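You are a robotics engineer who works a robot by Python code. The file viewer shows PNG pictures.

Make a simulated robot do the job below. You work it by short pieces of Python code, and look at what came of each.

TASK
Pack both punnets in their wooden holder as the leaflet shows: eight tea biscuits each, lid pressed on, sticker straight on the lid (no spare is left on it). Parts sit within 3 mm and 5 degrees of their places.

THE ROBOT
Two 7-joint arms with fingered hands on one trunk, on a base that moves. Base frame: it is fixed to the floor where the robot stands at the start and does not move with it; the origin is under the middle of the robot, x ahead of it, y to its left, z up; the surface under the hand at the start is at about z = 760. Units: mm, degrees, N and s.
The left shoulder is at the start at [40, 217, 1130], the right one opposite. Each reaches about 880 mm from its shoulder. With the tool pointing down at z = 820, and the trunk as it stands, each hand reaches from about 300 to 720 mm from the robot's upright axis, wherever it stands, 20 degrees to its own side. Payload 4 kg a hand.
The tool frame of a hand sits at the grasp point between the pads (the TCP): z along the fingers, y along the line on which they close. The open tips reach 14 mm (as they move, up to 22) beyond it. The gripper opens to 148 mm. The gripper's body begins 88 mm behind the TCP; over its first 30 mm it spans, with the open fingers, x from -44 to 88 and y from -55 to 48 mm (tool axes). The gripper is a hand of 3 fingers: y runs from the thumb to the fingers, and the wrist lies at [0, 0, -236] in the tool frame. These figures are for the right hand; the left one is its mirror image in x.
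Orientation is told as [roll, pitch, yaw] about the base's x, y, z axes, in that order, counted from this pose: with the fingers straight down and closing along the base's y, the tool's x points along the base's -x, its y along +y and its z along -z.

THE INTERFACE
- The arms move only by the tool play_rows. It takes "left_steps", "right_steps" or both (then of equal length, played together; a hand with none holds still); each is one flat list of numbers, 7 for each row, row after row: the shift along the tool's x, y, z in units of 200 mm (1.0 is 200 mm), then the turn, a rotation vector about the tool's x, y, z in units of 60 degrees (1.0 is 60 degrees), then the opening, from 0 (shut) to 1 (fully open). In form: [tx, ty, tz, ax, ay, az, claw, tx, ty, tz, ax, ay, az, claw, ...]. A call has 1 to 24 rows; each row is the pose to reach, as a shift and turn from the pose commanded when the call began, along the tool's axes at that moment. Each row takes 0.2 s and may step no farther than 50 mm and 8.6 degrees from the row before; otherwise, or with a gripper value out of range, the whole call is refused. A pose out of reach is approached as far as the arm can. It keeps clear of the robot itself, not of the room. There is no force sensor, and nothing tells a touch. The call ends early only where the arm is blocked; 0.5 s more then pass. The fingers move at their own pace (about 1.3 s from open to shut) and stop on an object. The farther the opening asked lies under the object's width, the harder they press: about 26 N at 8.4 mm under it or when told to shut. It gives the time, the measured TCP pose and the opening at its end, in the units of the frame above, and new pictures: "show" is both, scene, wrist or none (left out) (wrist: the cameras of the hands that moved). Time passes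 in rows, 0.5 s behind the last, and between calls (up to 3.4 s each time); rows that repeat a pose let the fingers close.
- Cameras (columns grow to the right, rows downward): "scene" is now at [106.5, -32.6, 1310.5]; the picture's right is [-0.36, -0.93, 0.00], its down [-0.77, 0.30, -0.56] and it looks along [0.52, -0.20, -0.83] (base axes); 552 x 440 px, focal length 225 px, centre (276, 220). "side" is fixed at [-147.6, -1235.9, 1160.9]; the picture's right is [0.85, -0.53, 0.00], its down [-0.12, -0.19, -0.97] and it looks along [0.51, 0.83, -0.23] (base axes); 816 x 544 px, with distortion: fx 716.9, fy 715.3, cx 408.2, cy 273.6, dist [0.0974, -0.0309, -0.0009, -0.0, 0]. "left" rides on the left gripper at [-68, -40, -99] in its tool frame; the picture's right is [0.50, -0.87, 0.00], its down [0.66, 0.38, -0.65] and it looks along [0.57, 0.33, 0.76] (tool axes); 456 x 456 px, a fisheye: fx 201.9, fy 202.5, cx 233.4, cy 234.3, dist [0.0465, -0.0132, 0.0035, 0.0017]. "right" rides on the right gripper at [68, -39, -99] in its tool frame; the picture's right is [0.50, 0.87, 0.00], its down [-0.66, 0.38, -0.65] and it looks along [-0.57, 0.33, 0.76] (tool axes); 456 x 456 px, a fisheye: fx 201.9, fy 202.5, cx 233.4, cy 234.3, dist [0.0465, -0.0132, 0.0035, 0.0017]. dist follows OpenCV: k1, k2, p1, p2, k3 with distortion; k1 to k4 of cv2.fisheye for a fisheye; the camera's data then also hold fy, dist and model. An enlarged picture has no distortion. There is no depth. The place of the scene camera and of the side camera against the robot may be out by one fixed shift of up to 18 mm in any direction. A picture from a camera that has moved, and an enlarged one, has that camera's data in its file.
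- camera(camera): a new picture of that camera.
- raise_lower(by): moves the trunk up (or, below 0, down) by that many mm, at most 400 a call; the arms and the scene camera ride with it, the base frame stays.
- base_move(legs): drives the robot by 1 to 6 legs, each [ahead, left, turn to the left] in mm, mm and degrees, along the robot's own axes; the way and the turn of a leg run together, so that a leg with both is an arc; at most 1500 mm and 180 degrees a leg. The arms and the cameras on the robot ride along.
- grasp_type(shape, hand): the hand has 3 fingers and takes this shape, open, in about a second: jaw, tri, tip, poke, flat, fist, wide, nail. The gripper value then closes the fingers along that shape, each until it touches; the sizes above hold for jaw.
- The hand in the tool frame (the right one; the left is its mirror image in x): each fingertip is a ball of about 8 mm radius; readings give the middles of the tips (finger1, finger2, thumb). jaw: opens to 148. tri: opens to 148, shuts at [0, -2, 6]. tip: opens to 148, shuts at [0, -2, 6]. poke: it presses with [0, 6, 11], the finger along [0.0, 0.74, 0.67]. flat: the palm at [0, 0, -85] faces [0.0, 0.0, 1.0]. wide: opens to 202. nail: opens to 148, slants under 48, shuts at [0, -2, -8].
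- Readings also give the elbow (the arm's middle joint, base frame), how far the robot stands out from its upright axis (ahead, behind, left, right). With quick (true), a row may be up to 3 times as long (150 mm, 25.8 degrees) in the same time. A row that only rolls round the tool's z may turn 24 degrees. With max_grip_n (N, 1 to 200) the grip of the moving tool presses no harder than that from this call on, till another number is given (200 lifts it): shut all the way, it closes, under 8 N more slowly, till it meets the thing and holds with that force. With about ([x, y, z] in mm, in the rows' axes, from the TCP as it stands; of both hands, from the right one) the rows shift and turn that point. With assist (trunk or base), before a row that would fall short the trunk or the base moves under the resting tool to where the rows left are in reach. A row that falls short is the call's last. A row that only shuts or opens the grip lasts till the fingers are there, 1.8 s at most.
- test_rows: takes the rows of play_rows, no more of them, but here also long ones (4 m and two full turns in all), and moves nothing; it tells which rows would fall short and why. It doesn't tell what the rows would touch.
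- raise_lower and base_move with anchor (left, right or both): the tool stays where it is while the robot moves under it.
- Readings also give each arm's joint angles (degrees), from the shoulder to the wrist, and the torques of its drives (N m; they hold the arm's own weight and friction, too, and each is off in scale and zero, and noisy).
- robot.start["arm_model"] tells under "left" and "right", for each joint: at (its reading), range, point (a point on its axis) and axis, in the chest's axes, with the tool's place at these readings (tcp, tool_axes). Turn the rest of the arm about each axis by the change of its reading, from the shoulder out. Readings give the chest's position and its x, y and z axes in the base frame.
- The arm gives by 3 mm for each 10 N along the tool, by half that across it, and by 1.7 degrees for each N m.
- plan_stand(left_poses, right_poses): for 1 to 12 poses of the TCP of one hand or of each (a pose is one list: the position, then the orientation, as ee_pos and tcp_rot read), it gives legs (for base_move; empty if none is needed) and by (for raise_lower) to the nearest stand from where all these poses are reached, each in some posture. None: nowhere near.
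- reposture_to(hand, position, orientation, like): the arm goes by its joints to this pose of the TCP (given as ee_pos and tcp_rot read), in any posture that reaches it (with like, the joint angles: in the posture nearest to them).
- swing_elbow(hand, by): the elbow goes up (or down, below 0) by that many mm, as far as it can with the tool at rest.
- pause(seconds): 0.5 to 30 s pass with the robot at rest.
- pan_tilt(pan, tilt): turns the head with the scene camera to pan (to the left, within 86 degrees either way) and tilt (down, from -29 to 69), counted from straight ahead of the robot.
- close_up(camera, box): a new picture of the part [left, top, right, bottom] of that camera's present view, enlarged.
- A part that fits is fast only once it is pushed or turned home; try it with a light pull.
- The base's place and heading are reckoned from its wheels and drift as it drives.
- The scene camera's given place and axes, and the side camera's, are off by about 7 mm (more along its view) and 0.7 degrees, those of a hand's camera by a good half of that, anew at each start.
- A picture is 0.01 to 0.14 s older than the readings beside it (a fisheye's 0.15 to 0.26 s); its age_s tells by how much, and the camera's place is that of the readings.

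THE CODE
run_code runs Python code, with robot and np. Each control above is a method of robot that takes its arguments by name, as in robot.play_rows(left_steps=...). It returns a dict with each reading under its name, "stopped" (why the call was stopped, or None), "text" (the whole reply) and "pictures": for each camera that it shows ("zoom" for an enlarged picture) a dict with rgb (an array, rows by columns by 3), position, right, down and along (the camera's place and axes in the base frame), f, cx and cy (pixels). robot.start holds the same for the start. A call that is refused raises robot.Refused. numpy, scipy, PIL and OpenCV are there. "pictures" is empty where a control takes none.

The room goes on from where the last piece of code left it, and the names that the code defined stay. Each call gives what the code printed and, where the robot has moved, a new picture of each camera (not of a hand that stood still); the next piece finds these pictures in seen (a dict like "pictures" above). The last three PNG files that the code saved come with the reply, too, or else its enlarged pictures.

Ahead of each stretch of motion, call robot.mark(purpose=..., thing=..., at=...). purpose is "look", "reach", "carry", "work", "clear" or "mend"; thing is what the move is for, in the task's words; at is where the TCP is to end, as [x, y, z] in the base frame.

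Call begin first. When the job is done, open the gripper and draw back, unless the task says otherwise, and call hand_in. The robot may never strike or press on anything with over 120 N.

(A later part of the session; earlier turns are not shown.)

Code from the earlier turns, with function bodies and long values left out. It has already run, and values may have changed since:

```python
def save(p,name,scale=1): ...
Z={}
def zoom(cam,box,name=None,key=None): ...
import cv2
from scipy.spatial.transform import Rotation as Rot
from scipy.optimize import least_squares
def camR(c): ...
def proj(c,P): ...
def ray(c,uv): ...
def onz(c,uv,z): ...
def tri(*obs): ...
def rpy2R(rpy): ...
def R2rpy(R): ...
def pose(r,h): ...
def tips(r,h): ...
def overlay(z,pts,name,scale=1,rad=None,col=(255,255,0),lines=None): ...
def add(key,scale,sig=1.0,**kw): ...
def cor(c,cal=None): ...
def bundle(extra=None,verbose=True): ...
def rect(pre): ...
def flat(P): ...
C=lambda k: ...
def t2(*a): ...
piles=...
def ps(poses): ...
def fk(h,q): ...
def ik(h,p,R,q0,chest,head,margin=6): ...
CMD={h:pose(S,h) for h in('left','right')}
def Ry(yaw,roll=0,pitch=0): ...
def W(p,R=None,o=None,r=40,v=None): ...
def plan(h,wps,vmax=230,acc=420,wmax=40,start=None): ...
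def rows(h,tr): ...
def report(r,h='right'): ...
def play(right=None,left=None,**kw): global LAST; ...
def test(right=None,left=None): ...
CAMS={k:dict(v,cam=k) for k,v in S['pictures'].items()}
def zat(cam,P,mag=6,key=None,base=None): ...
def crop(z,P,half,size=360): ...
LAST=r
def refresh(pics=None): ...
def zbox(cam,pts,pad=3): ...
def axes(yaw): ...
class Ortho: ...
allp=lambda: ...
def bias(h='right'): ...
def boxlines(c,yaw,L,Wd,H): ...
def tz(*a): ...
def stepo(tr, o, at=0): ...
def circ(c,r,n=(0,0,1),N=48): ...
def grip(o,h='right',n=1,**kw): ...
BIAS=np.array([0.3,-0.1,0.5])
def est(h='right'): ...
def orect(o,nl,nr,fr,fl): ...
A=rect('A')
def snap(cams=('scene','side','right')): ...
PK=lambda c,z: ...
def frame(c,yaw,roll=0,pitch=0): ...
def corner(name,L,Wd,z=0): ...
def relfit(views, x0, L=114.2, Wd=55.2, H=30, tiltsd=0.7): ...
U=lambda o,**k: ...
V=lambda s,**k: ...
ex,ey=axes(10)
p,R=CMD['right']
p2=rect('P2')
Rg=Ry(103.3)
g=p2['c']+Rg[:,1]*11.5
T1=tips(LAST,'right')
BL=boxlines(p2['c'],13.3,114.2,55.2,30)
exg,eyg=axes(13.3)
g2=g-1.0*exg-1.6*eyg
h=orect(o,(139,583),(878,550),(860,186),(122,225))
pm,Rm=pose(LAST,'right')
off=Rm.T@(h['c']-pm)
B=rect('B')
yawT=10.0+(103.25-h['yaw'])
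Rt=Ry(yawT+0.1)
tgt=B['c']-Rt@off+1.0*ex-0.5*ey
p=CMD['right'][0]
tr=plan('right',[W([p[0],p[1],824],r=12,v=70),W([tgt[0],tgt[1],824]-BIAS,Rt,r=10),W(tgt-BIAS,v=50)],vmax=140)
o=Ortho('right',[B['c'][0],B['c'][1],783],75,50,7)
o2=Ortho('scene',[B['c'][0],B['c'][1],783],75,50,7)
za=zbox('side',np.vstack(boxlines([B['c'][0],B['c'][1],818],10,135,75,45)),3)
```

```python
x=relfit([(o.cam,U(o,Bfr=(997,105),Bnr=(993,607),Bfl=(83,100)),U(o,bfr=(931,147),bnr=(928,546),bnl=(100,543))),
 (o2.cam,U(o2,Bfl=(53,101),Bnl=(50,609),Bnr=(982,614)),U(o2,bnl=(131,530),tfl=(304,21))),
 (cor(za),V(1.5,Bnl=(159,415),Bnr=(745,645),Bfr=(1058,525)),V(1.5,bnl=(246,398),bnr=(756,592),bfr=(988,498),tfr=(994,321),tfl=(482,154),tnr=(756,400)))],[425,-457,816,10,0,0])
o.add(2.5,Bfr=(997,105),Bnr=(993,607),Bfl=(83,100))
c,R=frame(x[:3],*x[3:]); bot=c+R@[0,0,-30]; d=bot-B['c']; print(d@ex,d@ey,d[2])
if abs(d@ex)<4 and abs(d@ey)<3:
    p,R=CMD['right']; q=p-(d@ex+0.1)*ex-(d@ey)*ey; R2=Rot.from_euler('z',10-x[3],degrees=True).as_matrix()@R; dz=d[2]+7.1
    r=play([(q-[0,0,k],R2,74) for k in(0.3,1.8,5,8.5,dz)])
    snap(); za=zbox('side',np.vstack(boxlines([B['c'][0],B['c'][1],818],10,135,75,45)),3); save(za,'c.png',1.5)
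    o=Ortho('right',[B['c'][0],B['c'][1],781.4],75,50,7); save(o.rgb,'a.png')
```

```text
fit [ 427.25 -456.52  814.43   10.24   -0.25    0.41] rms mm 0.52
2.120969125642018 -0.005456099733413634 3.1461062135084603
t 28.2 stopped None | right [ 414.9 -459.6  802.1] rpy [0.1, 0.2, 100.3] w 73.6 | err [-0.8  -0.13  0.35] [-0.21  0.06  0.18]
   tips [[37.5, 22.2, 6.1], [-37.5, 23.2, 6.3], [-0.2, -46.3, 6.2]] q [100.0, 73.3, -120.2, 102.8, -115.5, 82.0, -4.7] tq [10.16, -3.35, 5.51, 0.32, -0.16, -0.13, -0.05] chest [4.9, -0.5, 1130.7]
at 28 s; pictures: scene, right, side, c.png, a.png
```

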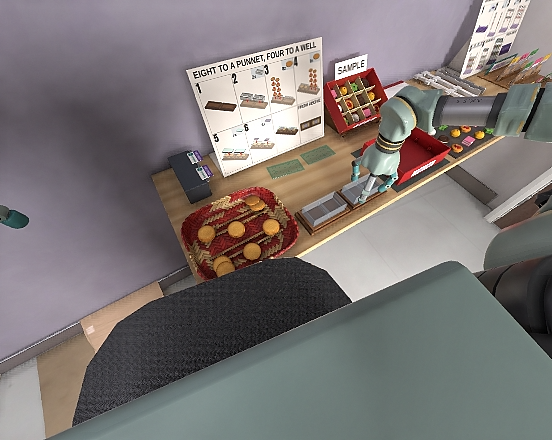

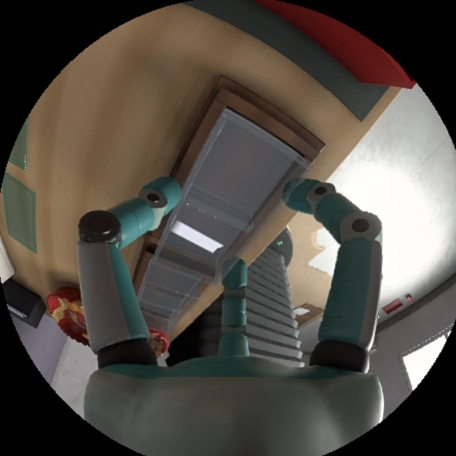

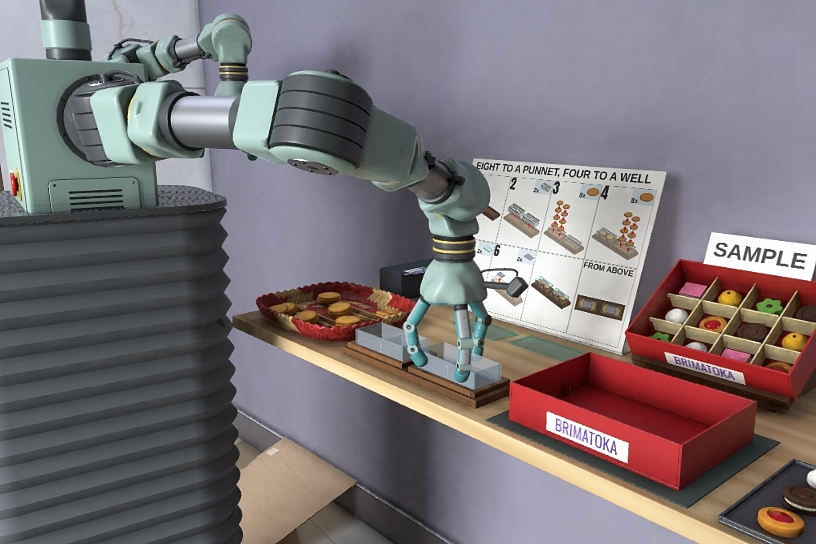

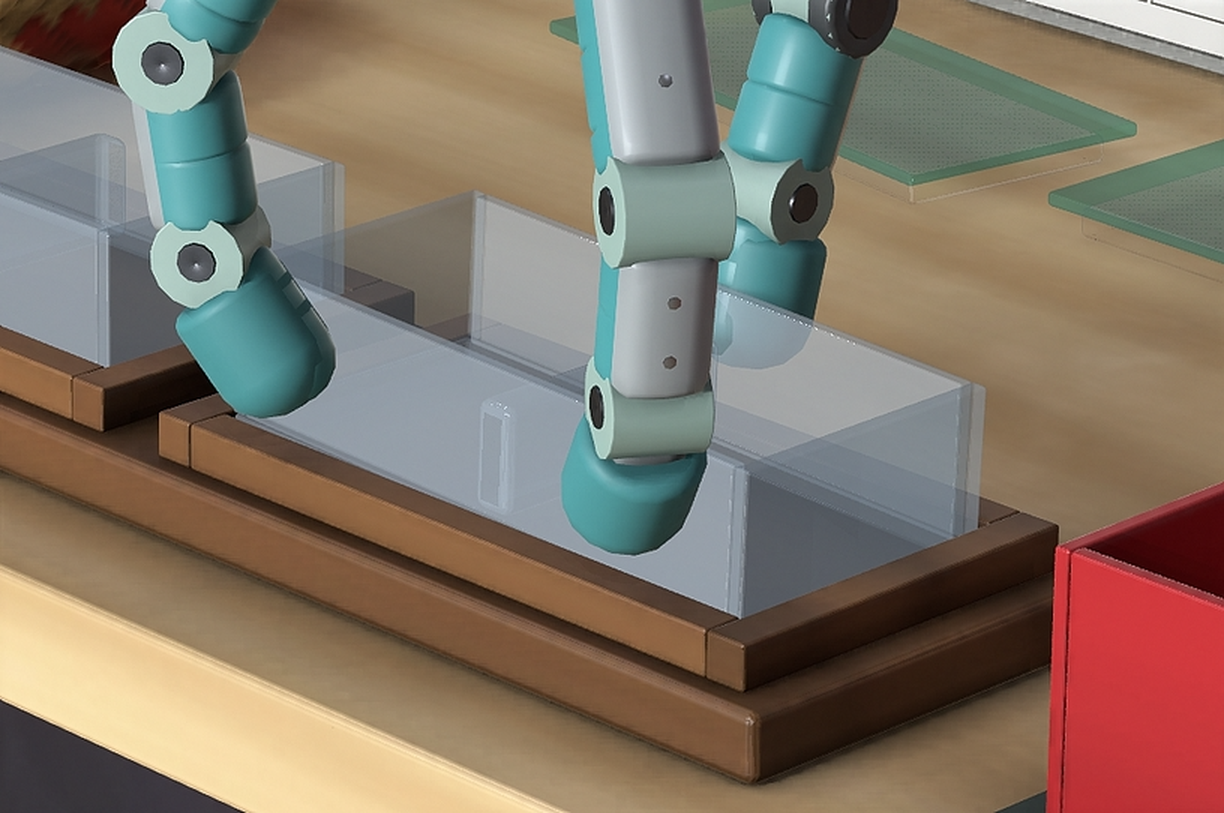

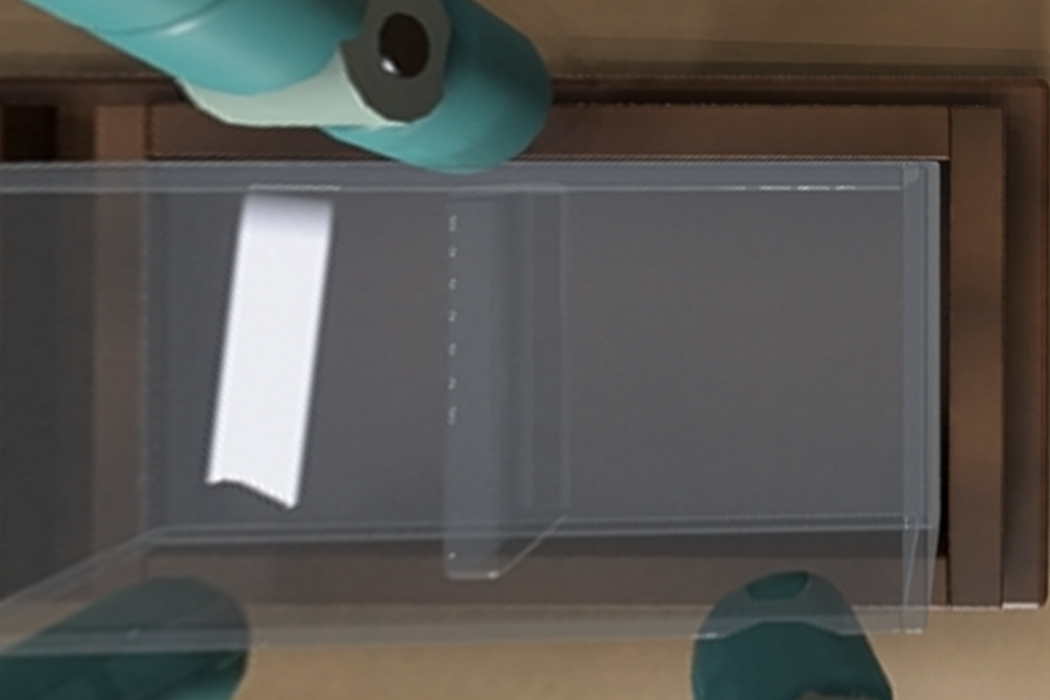

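```python
x=relfit([(o.cam,U(o,Bfr=(1004,107),Bnr=(1001,608),Bfl=(97,104)),U(o,bfr=(941,162),bnr=(938,527),bnl=(147,545),tnr=(924,633))),
 (cor(za),V(1.5,Bnl=(159,415),Bnr=(745,645),Bfr=(1058,525)),V(1.5,tfr=(986,386),tfl=(477,191),tnr=(746,469)))],[425,-457,806,10,0,0],tiltsd=5)
p,R=CMD['right']; q=p-0.7*ey-[0,0,0.5]
robot.mark(purpose='clear',thing='right punnet',at=q.tolist())
r=play([(q,R,74),(q,R,74),(q,R,96)])
snap(); za=zbox('side',np.vstack(boxlines([B['c'][0],B['c'][1],818],10,135,75,45)),3); save(za,'c.png',1.5)
o=Ortho('right',[B['c'][0],B['c'][1],781.4],75,50,7); save(o.rgb,'a.png')
```

```text
fit [ 425.96 -457.23  806.67   10.06    2.54    1.2 ] rms mm 0.46
t 29.6 stopped None | right [ 416.1 -460.6  801.4] rpy [0.1, 0.2, 100.3] w 94.4 | err [ 0.28 -0.44  0.15] [-0.21  0.06  0.18]
   tips [[47.4, 27.5, 5.8], [-48.6, 27.9, 6.1], [-0.1, -56.4, 5.5]] q [100.0, 73.4, -120.2, 102.8, -115.5, 81.9, -4.8] tq [10.97, -2.93, 6.03, 0.21, -0.08, -0.07, -0.09] chest [5.0, -0.5, 1130.8]
at 30 s; pictures: scene, right, side, c.png, a.png
```

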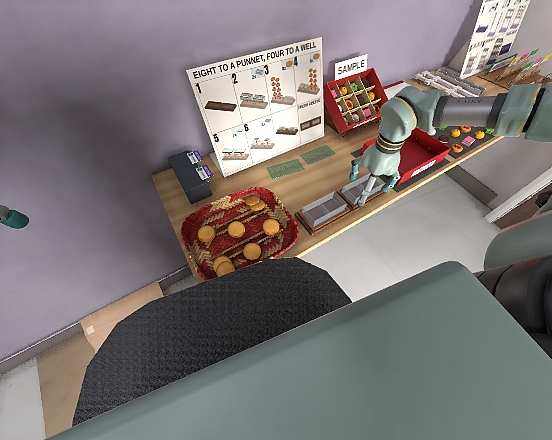

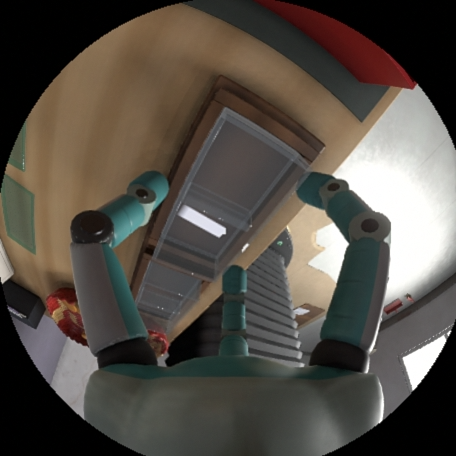

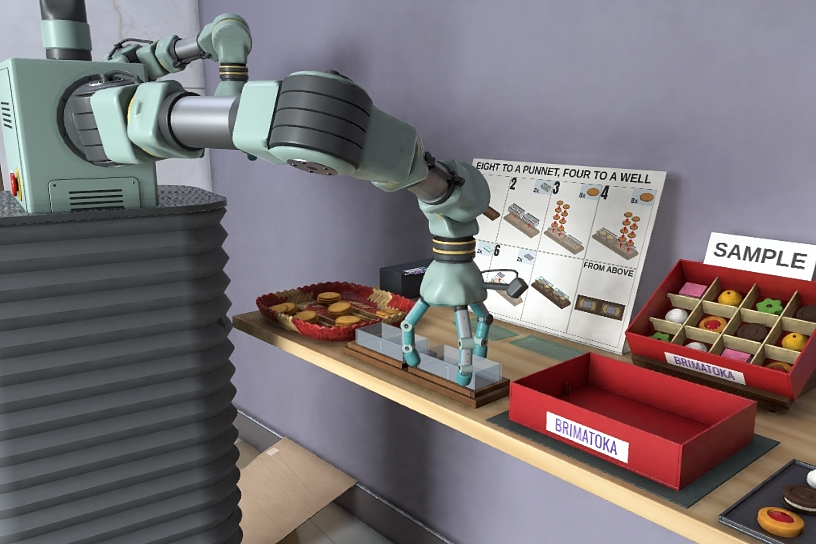

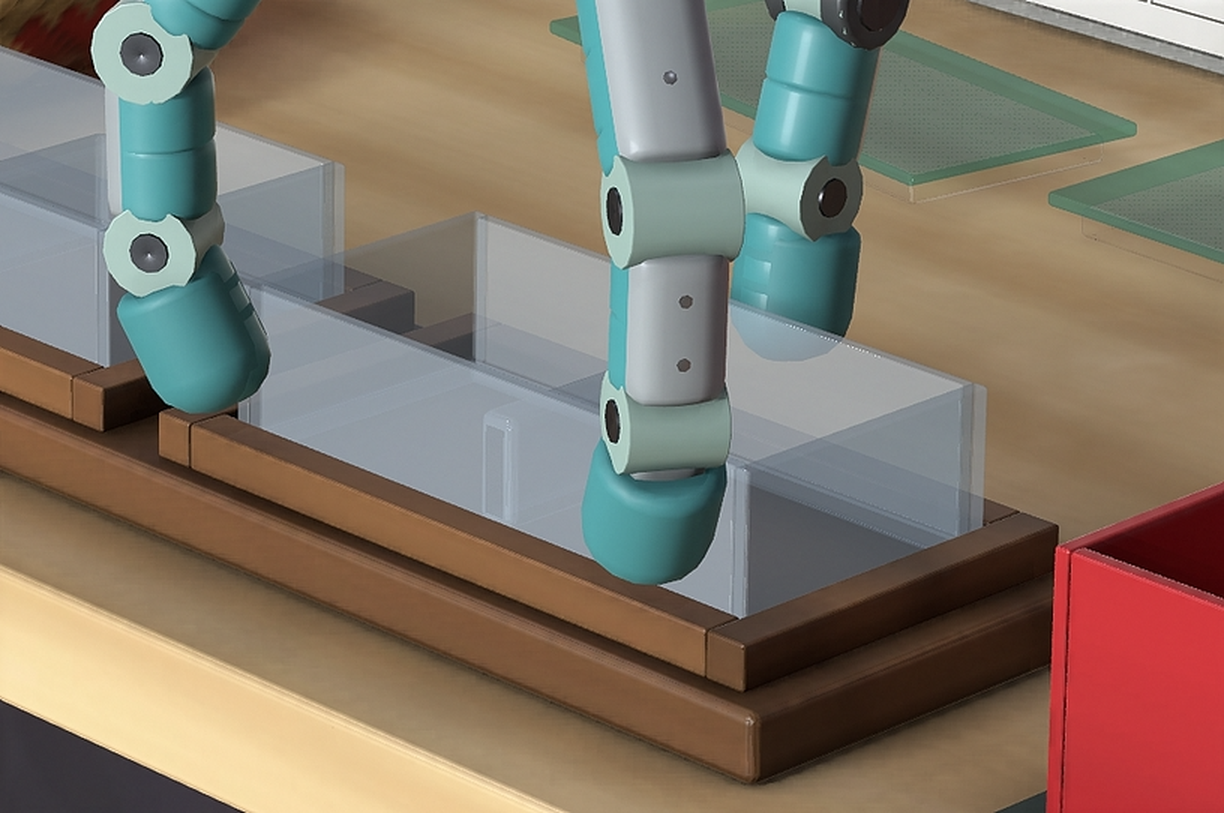

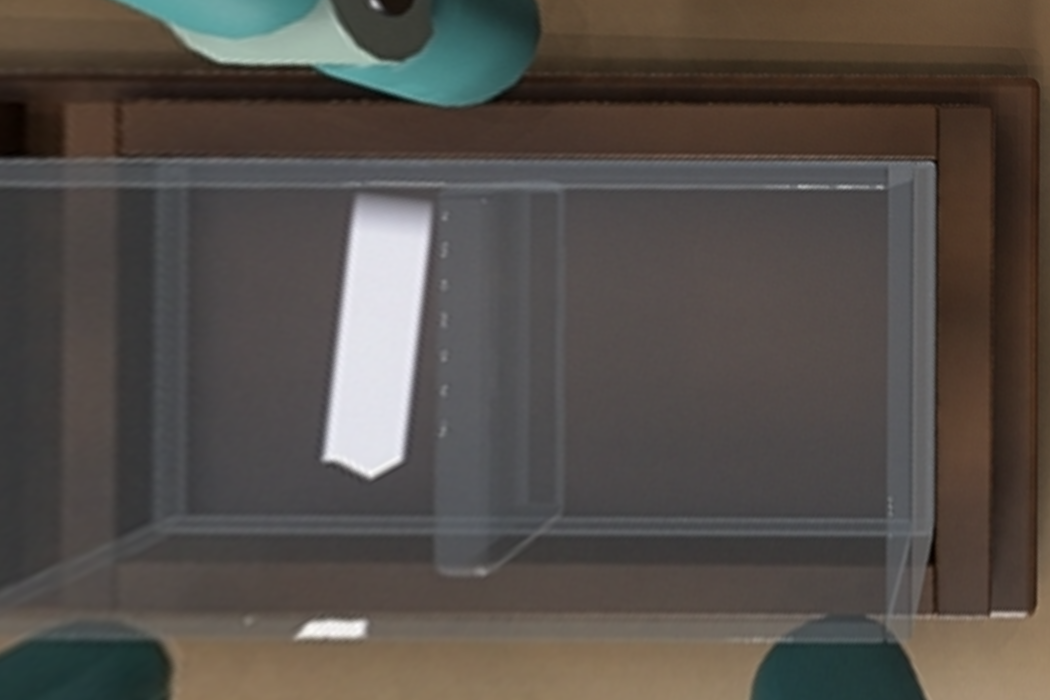

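```python
pm,Rm=pose(LAST,'right')
for k in [k for k in Z if k.startswith('z') and Z[k]['cam']=='right'][-6:]:
    print(k,Z[k]['position'],Z[k]['along'].round(4).tolist(),Z[k]['f'],Z[k]['age_s'])
for i in range(3):
    r=robot.camera(camera='right'); c=r['pictures']['right']; print(c['position'],Rm.T@(c['position']-pm),r['text'][:100])
print(pm)
```

```text
z22 [ 442.1 -376.2  903.6] [-0.4265, 0.4989, -0.7545] 301.8 0.194
z23 [ 586.1 -512.7  918.3] [-0.4495, 0.4774, -0.755] 269.9 0.203
z25 [ 584.8 -514.9  888.3] [-0.4498, 0.4759, -0.7558] 217.5 0.198
z26 [ 468.  -519.7  911. ] [-0.4239, 0.4976, -0.7568] 312.0 0.176
z30 [ 466.  -520.2  900.2] [-0.4256, 0.4956, -0.7571] 290.8 0.19
z32 [ 465.2 -519.3  901. ] [-0.4239, 0.4967, -0.7573] 288.4 0.204
[ 465.2 -519.3  901. ] [ 66.88 -37.64 -99.43] taken
[ 465.2 -519.3  901. ] [ 66.88 -37.64 -99.43] taken
[ 465.2 -519.3  901. ] [ 66.88 -37.64 -99.43] taken
[ 416.1 -460.6  801.4]
at 30 s; pictures: none, as the robot has not moved
```

```python
from scipy.ndimage import map_coordinates, gaussian_filter
from scipy.spatial import ConvexHull
from matplotlib.path import Path as MPath
```

```text
Traceback (most recent call last):
  File "code37", line 4, in <module>
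    from matplotlib.path import Path as MPath
ModuleNotFoundError: No module named 'matplotlib'
at 30 s; pictures: none, as the robot has not moved
```

```python
from scipy.ndimage import map_coordinates, gaussian_filter
BR,BT=23.0,4.9
def nrm(a,b): n=np.array([a,b,1.]); return n/np.linalg.norm(n)
def basis(n):
    a=np.cross([0,1,0.],n); a/=np.linalg.norm(a); return a,np.cross(n,a)
def centers(x,k): # x: top mid-plane centre, slope a,b, offsets of lower ones
    n=nrm(x[3],x[4]); a,b=basis(n); cs=[x[:3]]
    for i in range(1,k): cs.append(x[:3]-n*BT*i+a*x[3+2*i]+b*x[4+2*i])
    return cs,n
def silh(cam,c,n,R,N=72,rr=1.9):
    a,b=basis(n); t=np.linspace(0,2*np.pi,N,endpoint=False); e=np.outer(np.cos(t),a)+np.outer(np.sin(t),b)
    v=c+R*e-cam['position']; v/=np.linalg.norm(v,axis=1)[:,None]
    ve=(v*e).sum(1); vn=v@n; m=(np.abs(vn)[:,None]*e-(np.sign(vn)*ve)[:,None]*n); m/=np.linalg.norm(m,axis=1)[:,None]
    mn=m@n; P=c+(R-rr)*e+rr*m+np.outer(np.tanh(mn*8)*(BT/2-rr),n)
    return proj(cam,P)
def feat(z):
    if 'ft' not in z:
        f=z['rgb'].astype(float); f=gaussian_filter(f,(1,1,0)); z['ft']=np.clip((f[...,1]-f[...,2])/(f.sum(2)+20),0.04,0.2)*5+f[...,0]/255*0.8
    return z['ft']
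def inpoly(poly,pts,m=0): 
    pl=poly.astype(np.float32); return np.array([cv2.pointPolygonTest(pl,(float(u),float(v)),True)>m for u,v in pts])
def fitpile(zs,x0,k,R=None,iters=(5,3,2,1.2,1.0),offsd=3,inner=True,slopesd=1):
    x=np.array(x0,float); R=R or BR; x00=x.copy()
    for rng in iters:
        data=[]
        for z in zs:
            cam=cor(z); F=feat(z); cs,n=centers(x,k); ss=[silh(cam,c,n,R) for c in cs]; ppm=cam['f']/((cs[0]-cam['position'])@cam['along'])
            for i,s in enumerate(ss):
                ok=np.ones(len(s),bool)
                for j,s2 in enumerate(ss):
                    if j!=i: ok&=~inpoly(s2,s,-0.1)
                tg=np.roll(s,-1,0)-np.roll(s,1,0); nn=np.stack([tg[:,1],-tg[:,0]],1); nn/=np.linalg.norm(nn,axis=1)[:,None]
                nn*=np.sign(((s-s.mean(0))*nn).sum(1))[:,None]
                d=np.arange(-rng*ppm,rng*ppm+.01,0.25)
                for q in np.where(ok)[0]:
                    P=s[q]+np.outer(d,nn[q])-0.5
                    if P.min()<2 or P[:,0].max()>F.shape[1]-3 or P[:,1].max()>F.shape[0]-3: continue
                    pr=map_coordinates(F,[P[:,1],P[:,0]],order=1); gr=-np.gradient(pr); j=gr.argmax()
                    if 0<j<len(d)-1 and gr[j]>0.008: data.append((z,i,q,s[q]+d[j]*nn[q],nn[q],ppm))
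        def f(x):
            cs,n=centers(x,k); cache={}; r=[]
            for z,i,q,p,nn,ppm in data:
                key=(id(z),i)
                if key not in cache: cache[key]=silh(cor(z),cs[i],n,R)
                r.append((cache[key][q]-p)@nn/ppm)
            return np.array(r+list((x[5:]-x00[5:])/offsd*0.3)+list((x[3:5]-x00[3:5])/slopesd*0.3))
        s=least_squares(f,x,loss='cauchy',f_scale=0.3); x=s.x
    return x,np.median(np.abs(s.fun)),len(data)
def showpile(z,x,k,half=40,size=360):
    cs,n=centers(x,k); d=crop(z,np.mean(cs,0),half,size); im=d['rgb'].copy(); cam=cor(d)
    for i,c in enumerate(cs):
        s=silh(cam,c,n,BR); ok=np.ones(len(s),bool)
        for j in range(i): ok&=~inpoly(silh(cam,cs[j],n,BR),s)
        for u,v in s[ok]: cv2.circle(im,(int(round((u-.5)*16)),int(round((v-.5)*16))),12,[(0,255,255),(0,255,0),(255,255,255),(255,0,255)][i],-1,cv2.LINE_AA,4)
    return im
PX={}
init={'a':(0,0,0,0,0,0),'b':(-.15,-.03,0,0,0,0),'c':(.2,.03,-17,-8,-20,-9),'d':(0,0,0,0,0,0),'e':(-.22,-.04,0,0,0,0),'f':(-.22,-.04,16,4,19,4)}
for k in 'abcdef':
    P,_=t2(('c_basket',1,piles[k][0]),('l_basket',1,piles[k][2]))
    zs=[Z['p_%s_%s'%(k,c)] for c in('scene','side','left')]
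    PX[k],e,nn=fitpile(zs,list(P-[0,0,2.4])+list(init[k]),3); print(k,PX[k],round(e,2),nn)
for nm,ks in(('a.png','abc'),('b.png','def')):
    save(np.vstack([np.hstack([showpile(Z['p_%s_%s'%(k,cam)],PX[k],3) for cam in('scene','side','left')]) for k in ks]),nm)
```

```text
a [449.48  16.48 784.3   -0.01  -0.03  -0.23   1.04  -0.84   1.26] 0.22 208
b [432.67 -60.74 781.96  -0.25   0.03   0.15  -0.68  -0.22  -0.44] 0.2 218
c [ 515.58 -133.56  777.41    0.32    0.02  -20.11   -6.91  -21.18   -8.18] 0.21 239
d [ 405.32 -151.28  784.41    0.01    0.04   -0.17   -0.88   -0.79   -0.42] 0.19 187
e [353.64 -80.13 780.95  -0.23  -0.03   0.71  -0.71   1.45  -0.85] 0.19 188
f [328.91  -3.68 777.76  -0.28  -0.05  17.02   3.32  18.7    3.32] 0.14 196
at 30 s; pictures: a.png, b.png
```

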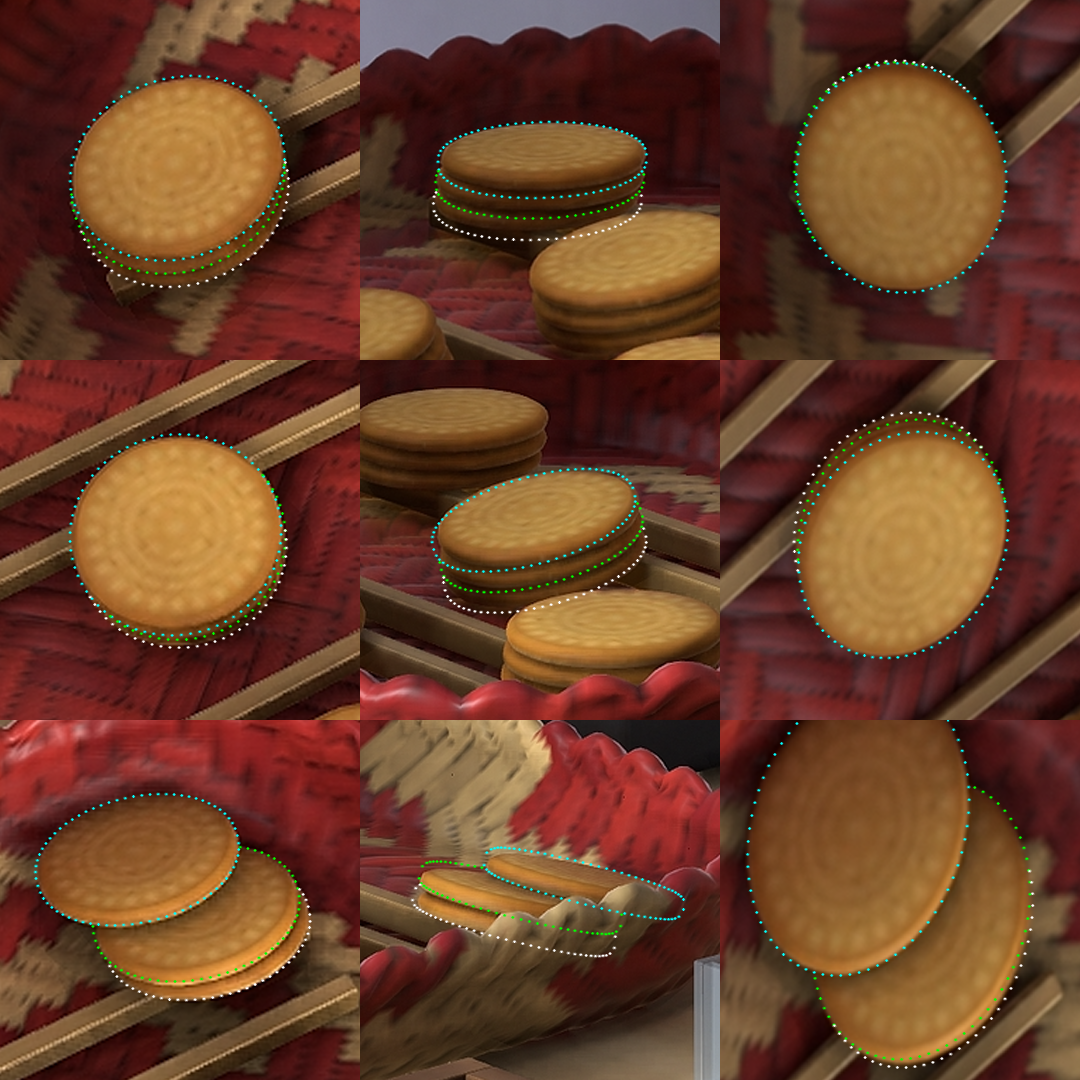

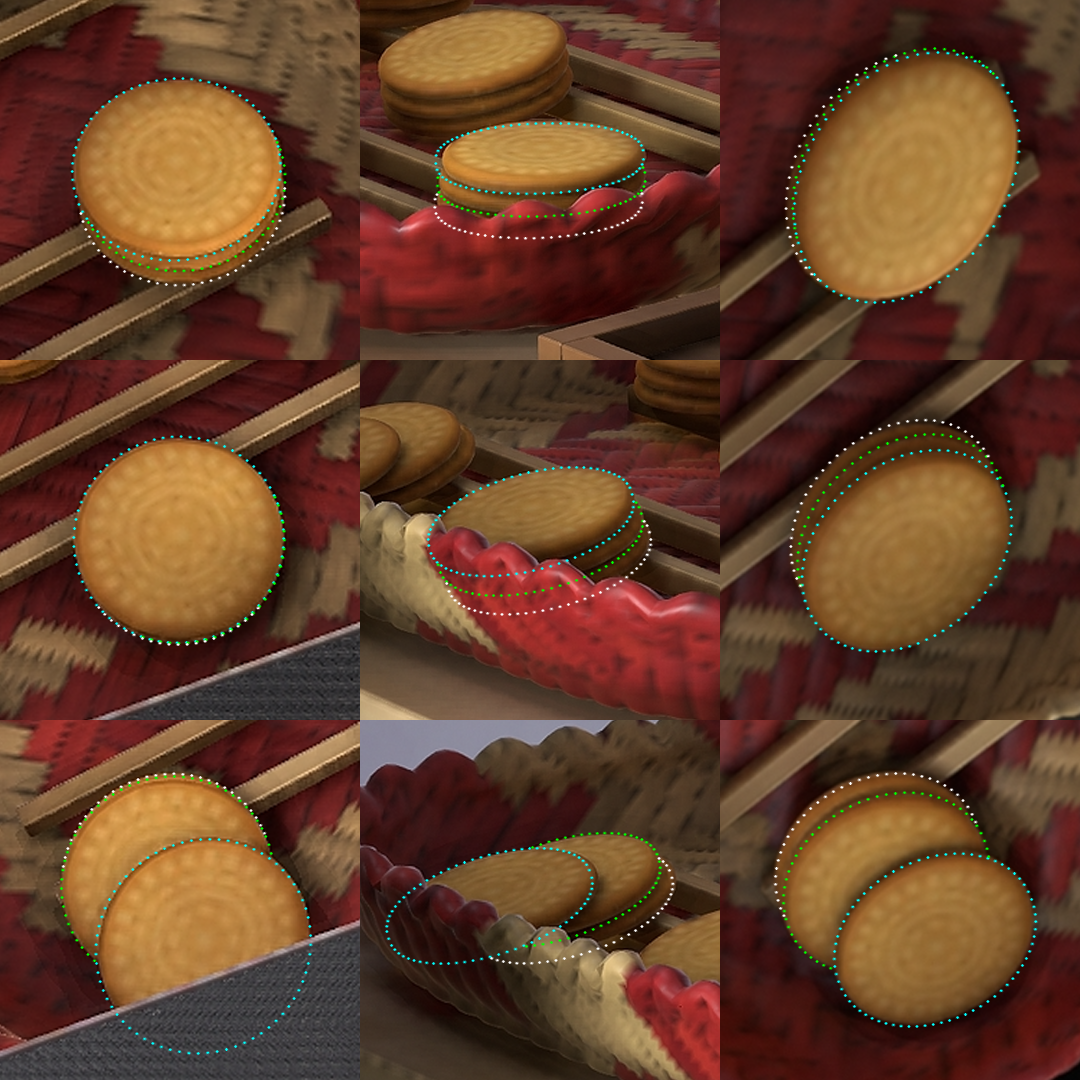

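```python
BR,BT=22.7,4.85
snap(('scene','side'))
ob=Ortho('scene',[420,-68,772],160,135,3.4)
ol=Ortho('left',[420,-68,772],160,135,3.4,src=Z['l_basket'])
def botc(k): return centers(PX[k],3)[0]
L=[circ([*botc(k)[2][:2],772],BR) for k in 'abcdef']+[circ([*botc(k)[0][:2],772],BR) for k in 'cf']
save(ob.draw(lines=L),'a.png'); save(ol.draw(lines=L),'b.png')
for k in 'abcdef': print(k,[np.round([(c-ob.c)@ob.ex,(c-ob.c)@ob.ey,c[2]],1).tolist() for c in botc(k)])
```

```text
a [[44.0, 77.9, 784.3], [44.0, 79.1, 779.5], [43.5, 79.5, 774.6]]
b [[13.8, 4.9, 782.0], [14.9, 3.9, 777.3], [15.7, 3.8, 772.5]]
c [[82.5, -81.4, 777.4], [61.0, -84.7, 779.2], [58.3, -85.6, 774.9]]
d [[-29.2, -79.4, 784.4], [-29.6, -80.4, 779.6], [-30.2, -80.0, 774.7]]
e [[-67.5, -0.2, 780.9], [-65.8, -1.0, 776.4], [-64.0, -1.3, 771.8]]
f [[-78.3, 79.4, 777.8], [-60.3, 79.8, 777.8], [-57.3, 79.5, 773.6]]
at 30 s; pictures: a.png, b.png
```

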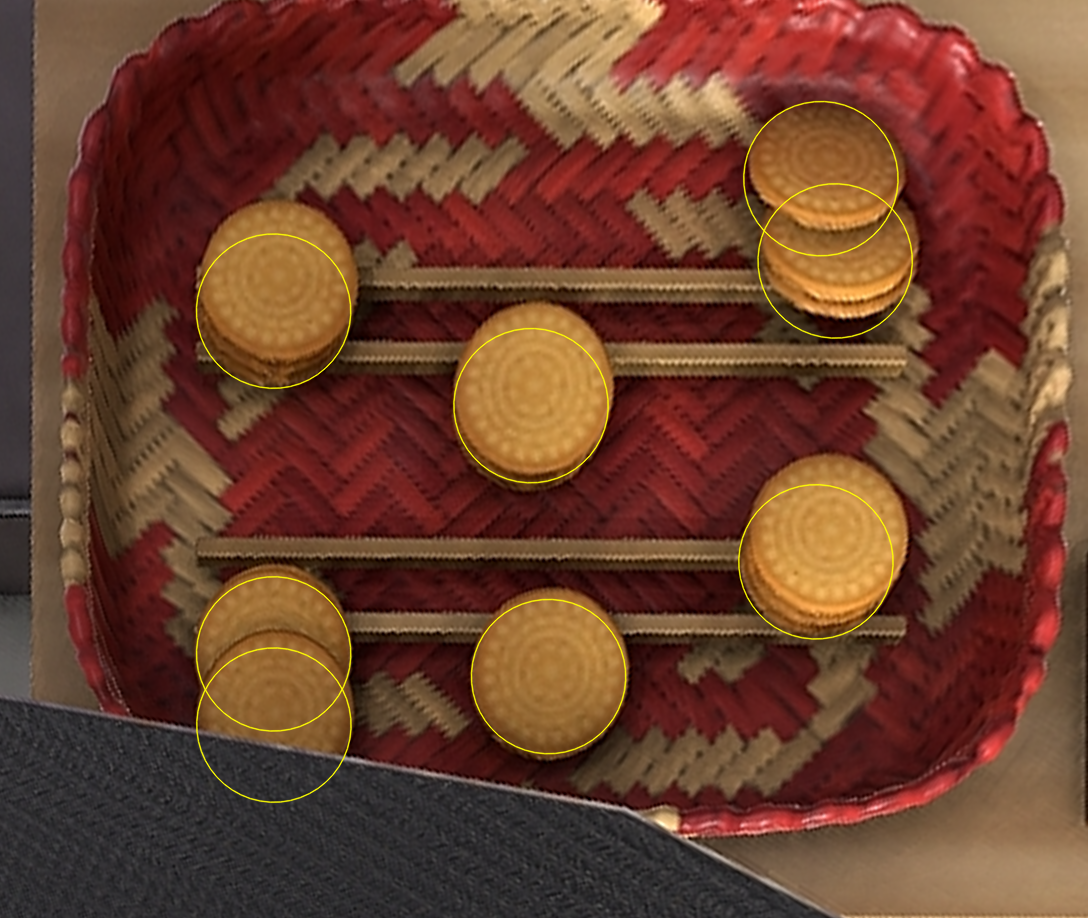

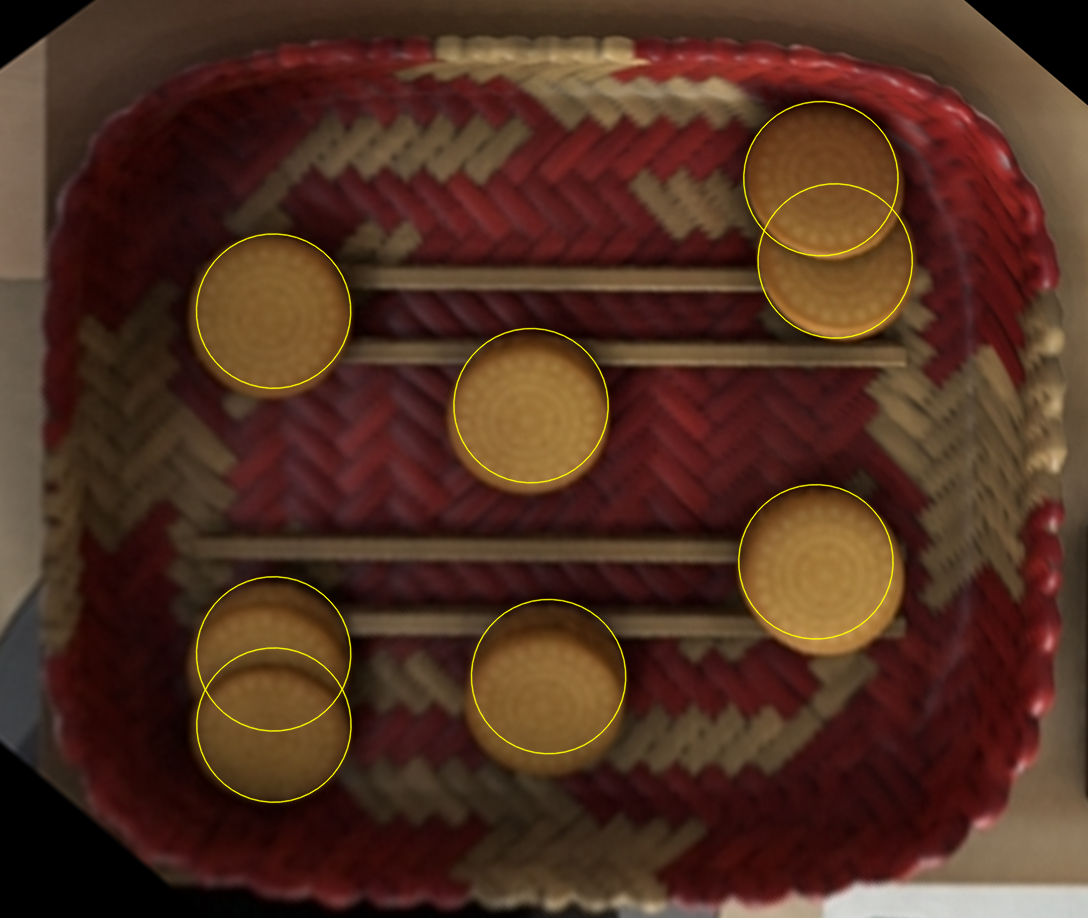

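```python
BIAS=np.array([-0.3,-0.2,0.4])
cs,n=centers(PX['d'],3); g=cs[2].copy(); print(g)
robot.mark(purpose='reach',thing='tea biscuits',at=[g[0],g[1],g[2]+6.5])
p,R=CMD['right']
tr=plan('right',[W([p[0],p[1],850],R,r=22,v=110),W([g[0],g[1],850],Ry(40.2),r=22),W([g[0],g[1],815]-BIAS,v=90)],vmax=220)
i0=[i for i,t in enumerate(tr) if t[0][2]>840][0]
tr=stepo(tr,58,i0); print(len(tr),i0); test(tr)
r=play(tr); snap()
```

```text
[ 404.39 -152.07  774.74]
14 2
14 rows: every row is in reach
right fingertips at the last pose, as now bent (base frame): [[350.0, -162.0, 809.0], [423.0, -100.0, 809.0], [441.0, -195.0, 809.0]]
t 32.9 stopped None | right [ 404.9 -151.8  813.7] rpy [-0.2, 0.2, 40.1] w 57.9 | err [ 0.21  0.07 -0.9 ] [-0.28  0.02 -0.1 ]
   tips [[31.2, 17.8, 6.7], [-31.6, 18.9, 5.8], [0.1, -37.0, 6.4]] q [87.4, 37.9, -103.5, 121.3, -128.2, 94.0, 106.5] tq [14.93, -0.38, 5.41, 1.26, -0.17, -0.11, -0.05] chest [4.5, 1.1, 1133.9]
at 33 s; pictures: scene, right, side
```

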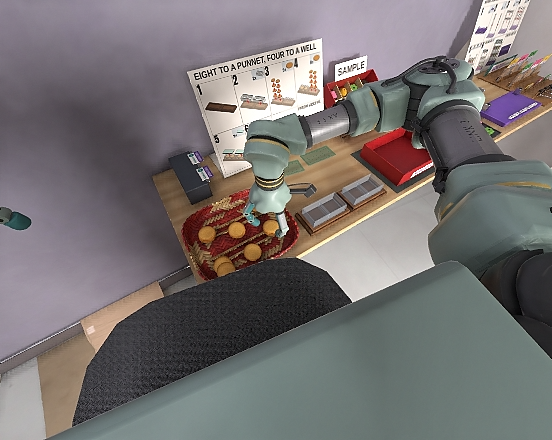

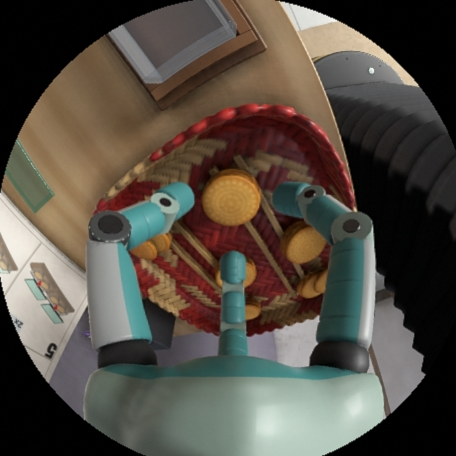

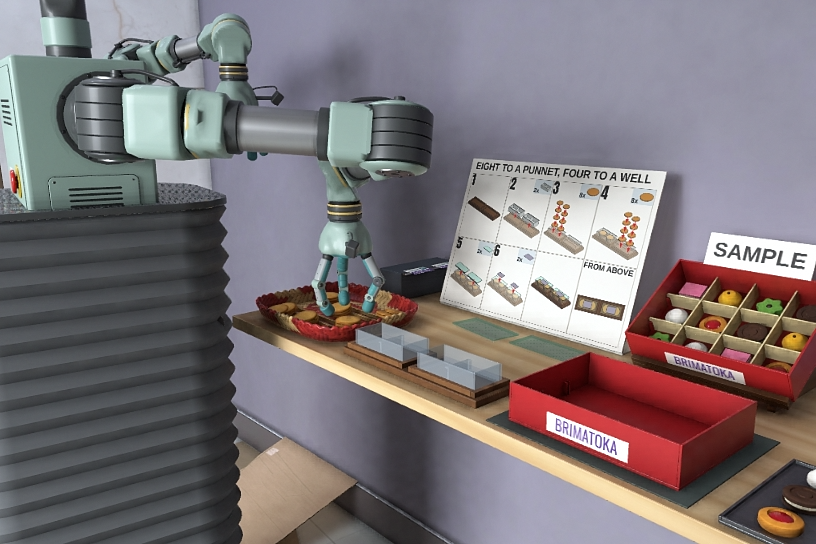

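```python
MP=np.array([67.9,-39.2,-99.]); MR=np.stack([[0.5,0.866,0],[-0.6556,0.3785,-0.6535],[-0.566,0.3268,0.757]],1); u_,_,v_=np.linalg.svd(MR); MR=u_@v_
def blend():
    c=CAMS['right']
    if c.get('blended'): return
    pm,Rm=pose(LAST,'right'); Rc=camR(c)@MR.T
    Rb=Rot.from_matrix([Rm,Rc]).mean().as_matrix()
    pc=c['position']-Rb@MP; pb=0.33*pm+0.33*pc+0.34*(CMD['right'][0]+BIAS)
    c['position']=pb+Rb@MP; c['right'],c['down'],c['along']=(Rb@MR).T; c['blended']=True; c['tcp']=pb; c['R']=Rb
    return pm-CMD['right'][0],pc-CMD['right'][0]
def snap(cams=('scene','side','right')):
    refresh({k:robot.camera(camera=k)['pictures'][k] for k in cams})
    if 'right' in cams: print('reading-cmd, cam-cmd',*blend())
_zbox=zbox
def zbox(cam,pts,pad=3):
    z=_zbox(cam,pts,pad)
    if cam=='right':
        for k in('position','right','down','along'): z[k]=CAMS['right'][k]
    return z
def tipsE(): c=CAMS['right']; return c['tcp']+np.array(LAST['right_fingertips'])@c['R'].T
def ball(P,r): return np.array([np.array(P)+r*np.array(d) for d in[(1,0,0),(-1,0,0),(0,1,0),(0,-1,0),(0,0,1),(0,0,-1),(.7,.7,0),(.7,-.7,0),(-.7,.7,0),(-.7,-.7,0)]])
snap()
zr=zbox('right',ball(cs[1],36)); save(showpile(zr,PX['d'],3,42,800),'a.png')
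T1=tipsE(); za=zbox('side',np.vstack([T1,ball(cs[1],30)]),6); overlay(cor(za),T1,'c.png',1.5,8)
xr,e,nn=fitpile([zr,Z['p_d_scene'],Z['p_d_side'],Z['p_d_left']],PX['d'],3,iters=(2.5,1.5,1)); print(PX['d'],xr,e,nn)
Z['h_d']=zr
overlay(cor(zbox('right',T1,25)),T1,'b.png',2,8)
```

```text
reading-cmd, cam-cmd [ 0.21  0.07 -0.9 ] [-2.01  0.22  0.75]
[ 405.32 -151.28  784.41    0.01    0.04   -0.17   -0.88   -0.79   -0.42] [ 404.84 -151.96  784.2    -0.01    0.02   -0.35   -0.28   -0.51    0.52] 0.16468939926864123 251
at 33 s; pictures: a.png, c.png, b.png
```

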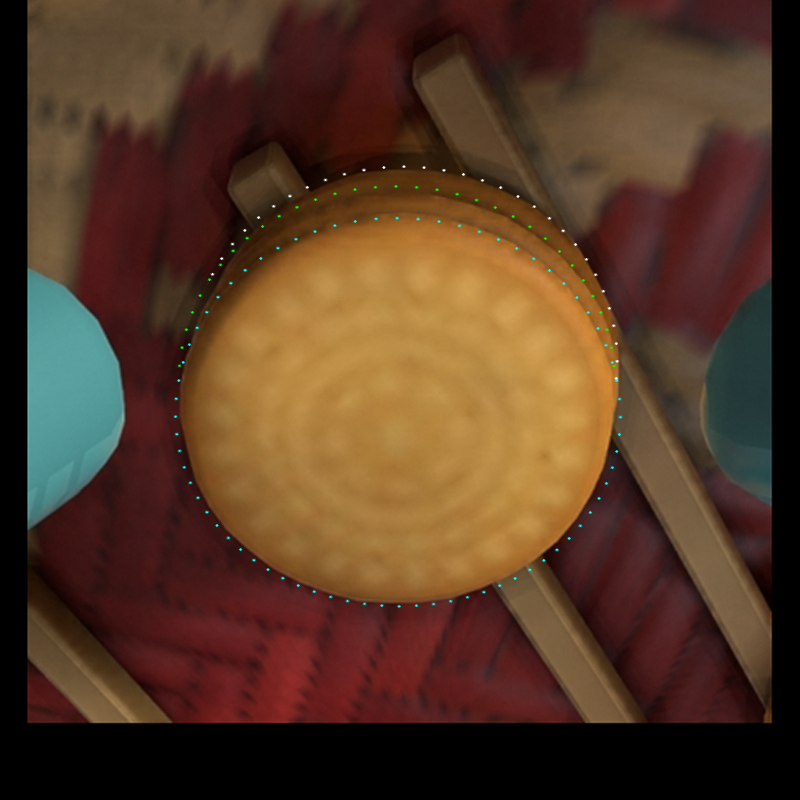

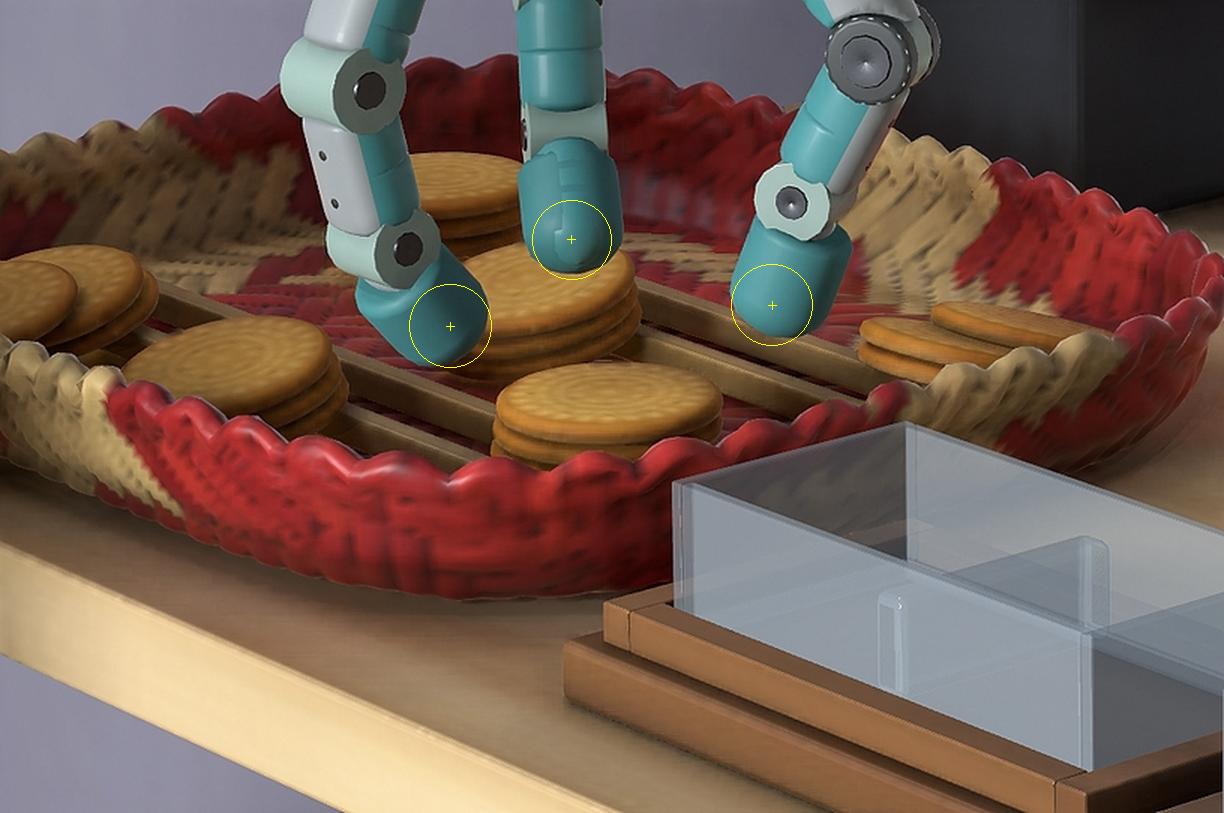

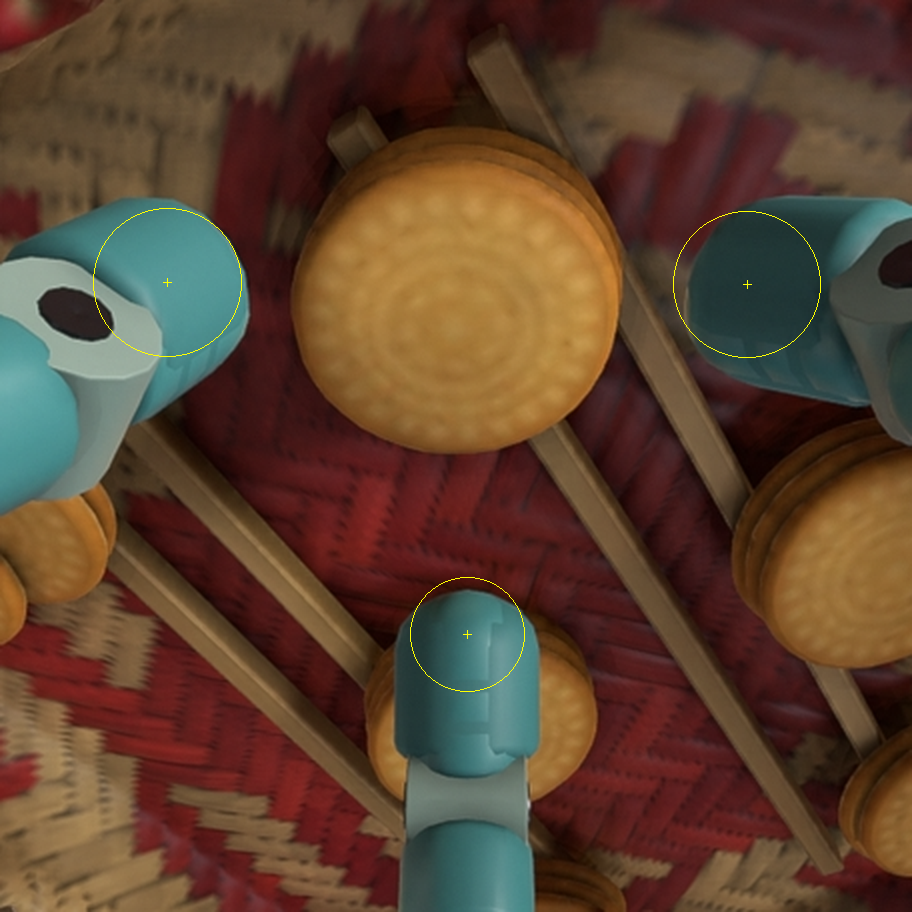

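```python
PX['d']=xr; cs,n=centers(xr,3); g=cs[2]+[0,0,6.3]; print(g)
r=play(plan('right',[W(g-BIAS,v=50)]))
r=grip(40,max_grip_n=5); snap()
T1=tipsE(); print(T1); za=zbox('side',np.vstack([T1,ball(cs[1],35)]),6); overlay(cor(za),T1,'c.png',1.5,8)
overlay(cor(zbox('right',T1,25)),T1,'b.png',2,8)
overlay(cor(zbox('scene',T1,10)),T1,'a.png',1.5,8)
```

```text
[ 404.45 -151.59  780.79]
t 34.4 stopped None | right [ 405.  -150.3  780. ] rpy [-0.2, 0.2, 40.1] w 57.9 | err [ 0.25  1.09 -0.39] [-0.28  0.02 -0.1 ]
   tips [[31.2, 17.8, 6.7], [-31.6, 18.9, 5.8], [0.1, -37.0, 6.4]] q [83.3, 37.3, -104.8, 119.4, -131.7, 91.4, 107.3] tq [14.94, -0.26, 5.36, 1.46, -0.16, -0.08, -0.04] chest [4.4, 1.2, 1133.9]
t 35.3 stopped None | right [ 405.5 -150.5  779.5] rpy [-0.2, 0.2, 40.1] w 44.7 | err [ 0.75  0.89 -0.89] [-0.28  0.02 -0.1 ]
   tips [[24.5, 13.8, 5.1], [-23.8, 14.0, 4.3], [-0.2, -28.8, 5.4]] q [83.3, 37.3, -104.8, 119.2, -131.7, 91.4, 107.2] tq [15.43, 0.42, 5.71, 1.56, -0.08, -0.01, -0.1] chest [4.4, 1.2, 1133.9]
reading-cmd, cam-cmd [ 0.75  0.89 -0.89] [0.64 0.17 0.61]
[[ 377.47 -156.36  775.36]
 [ 414.29 -125.09  775.99]
 [ 423.81 -173.04  775.15]]
at 35 s; pictures: scene, right, side, c.png, b.png, a.png
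```

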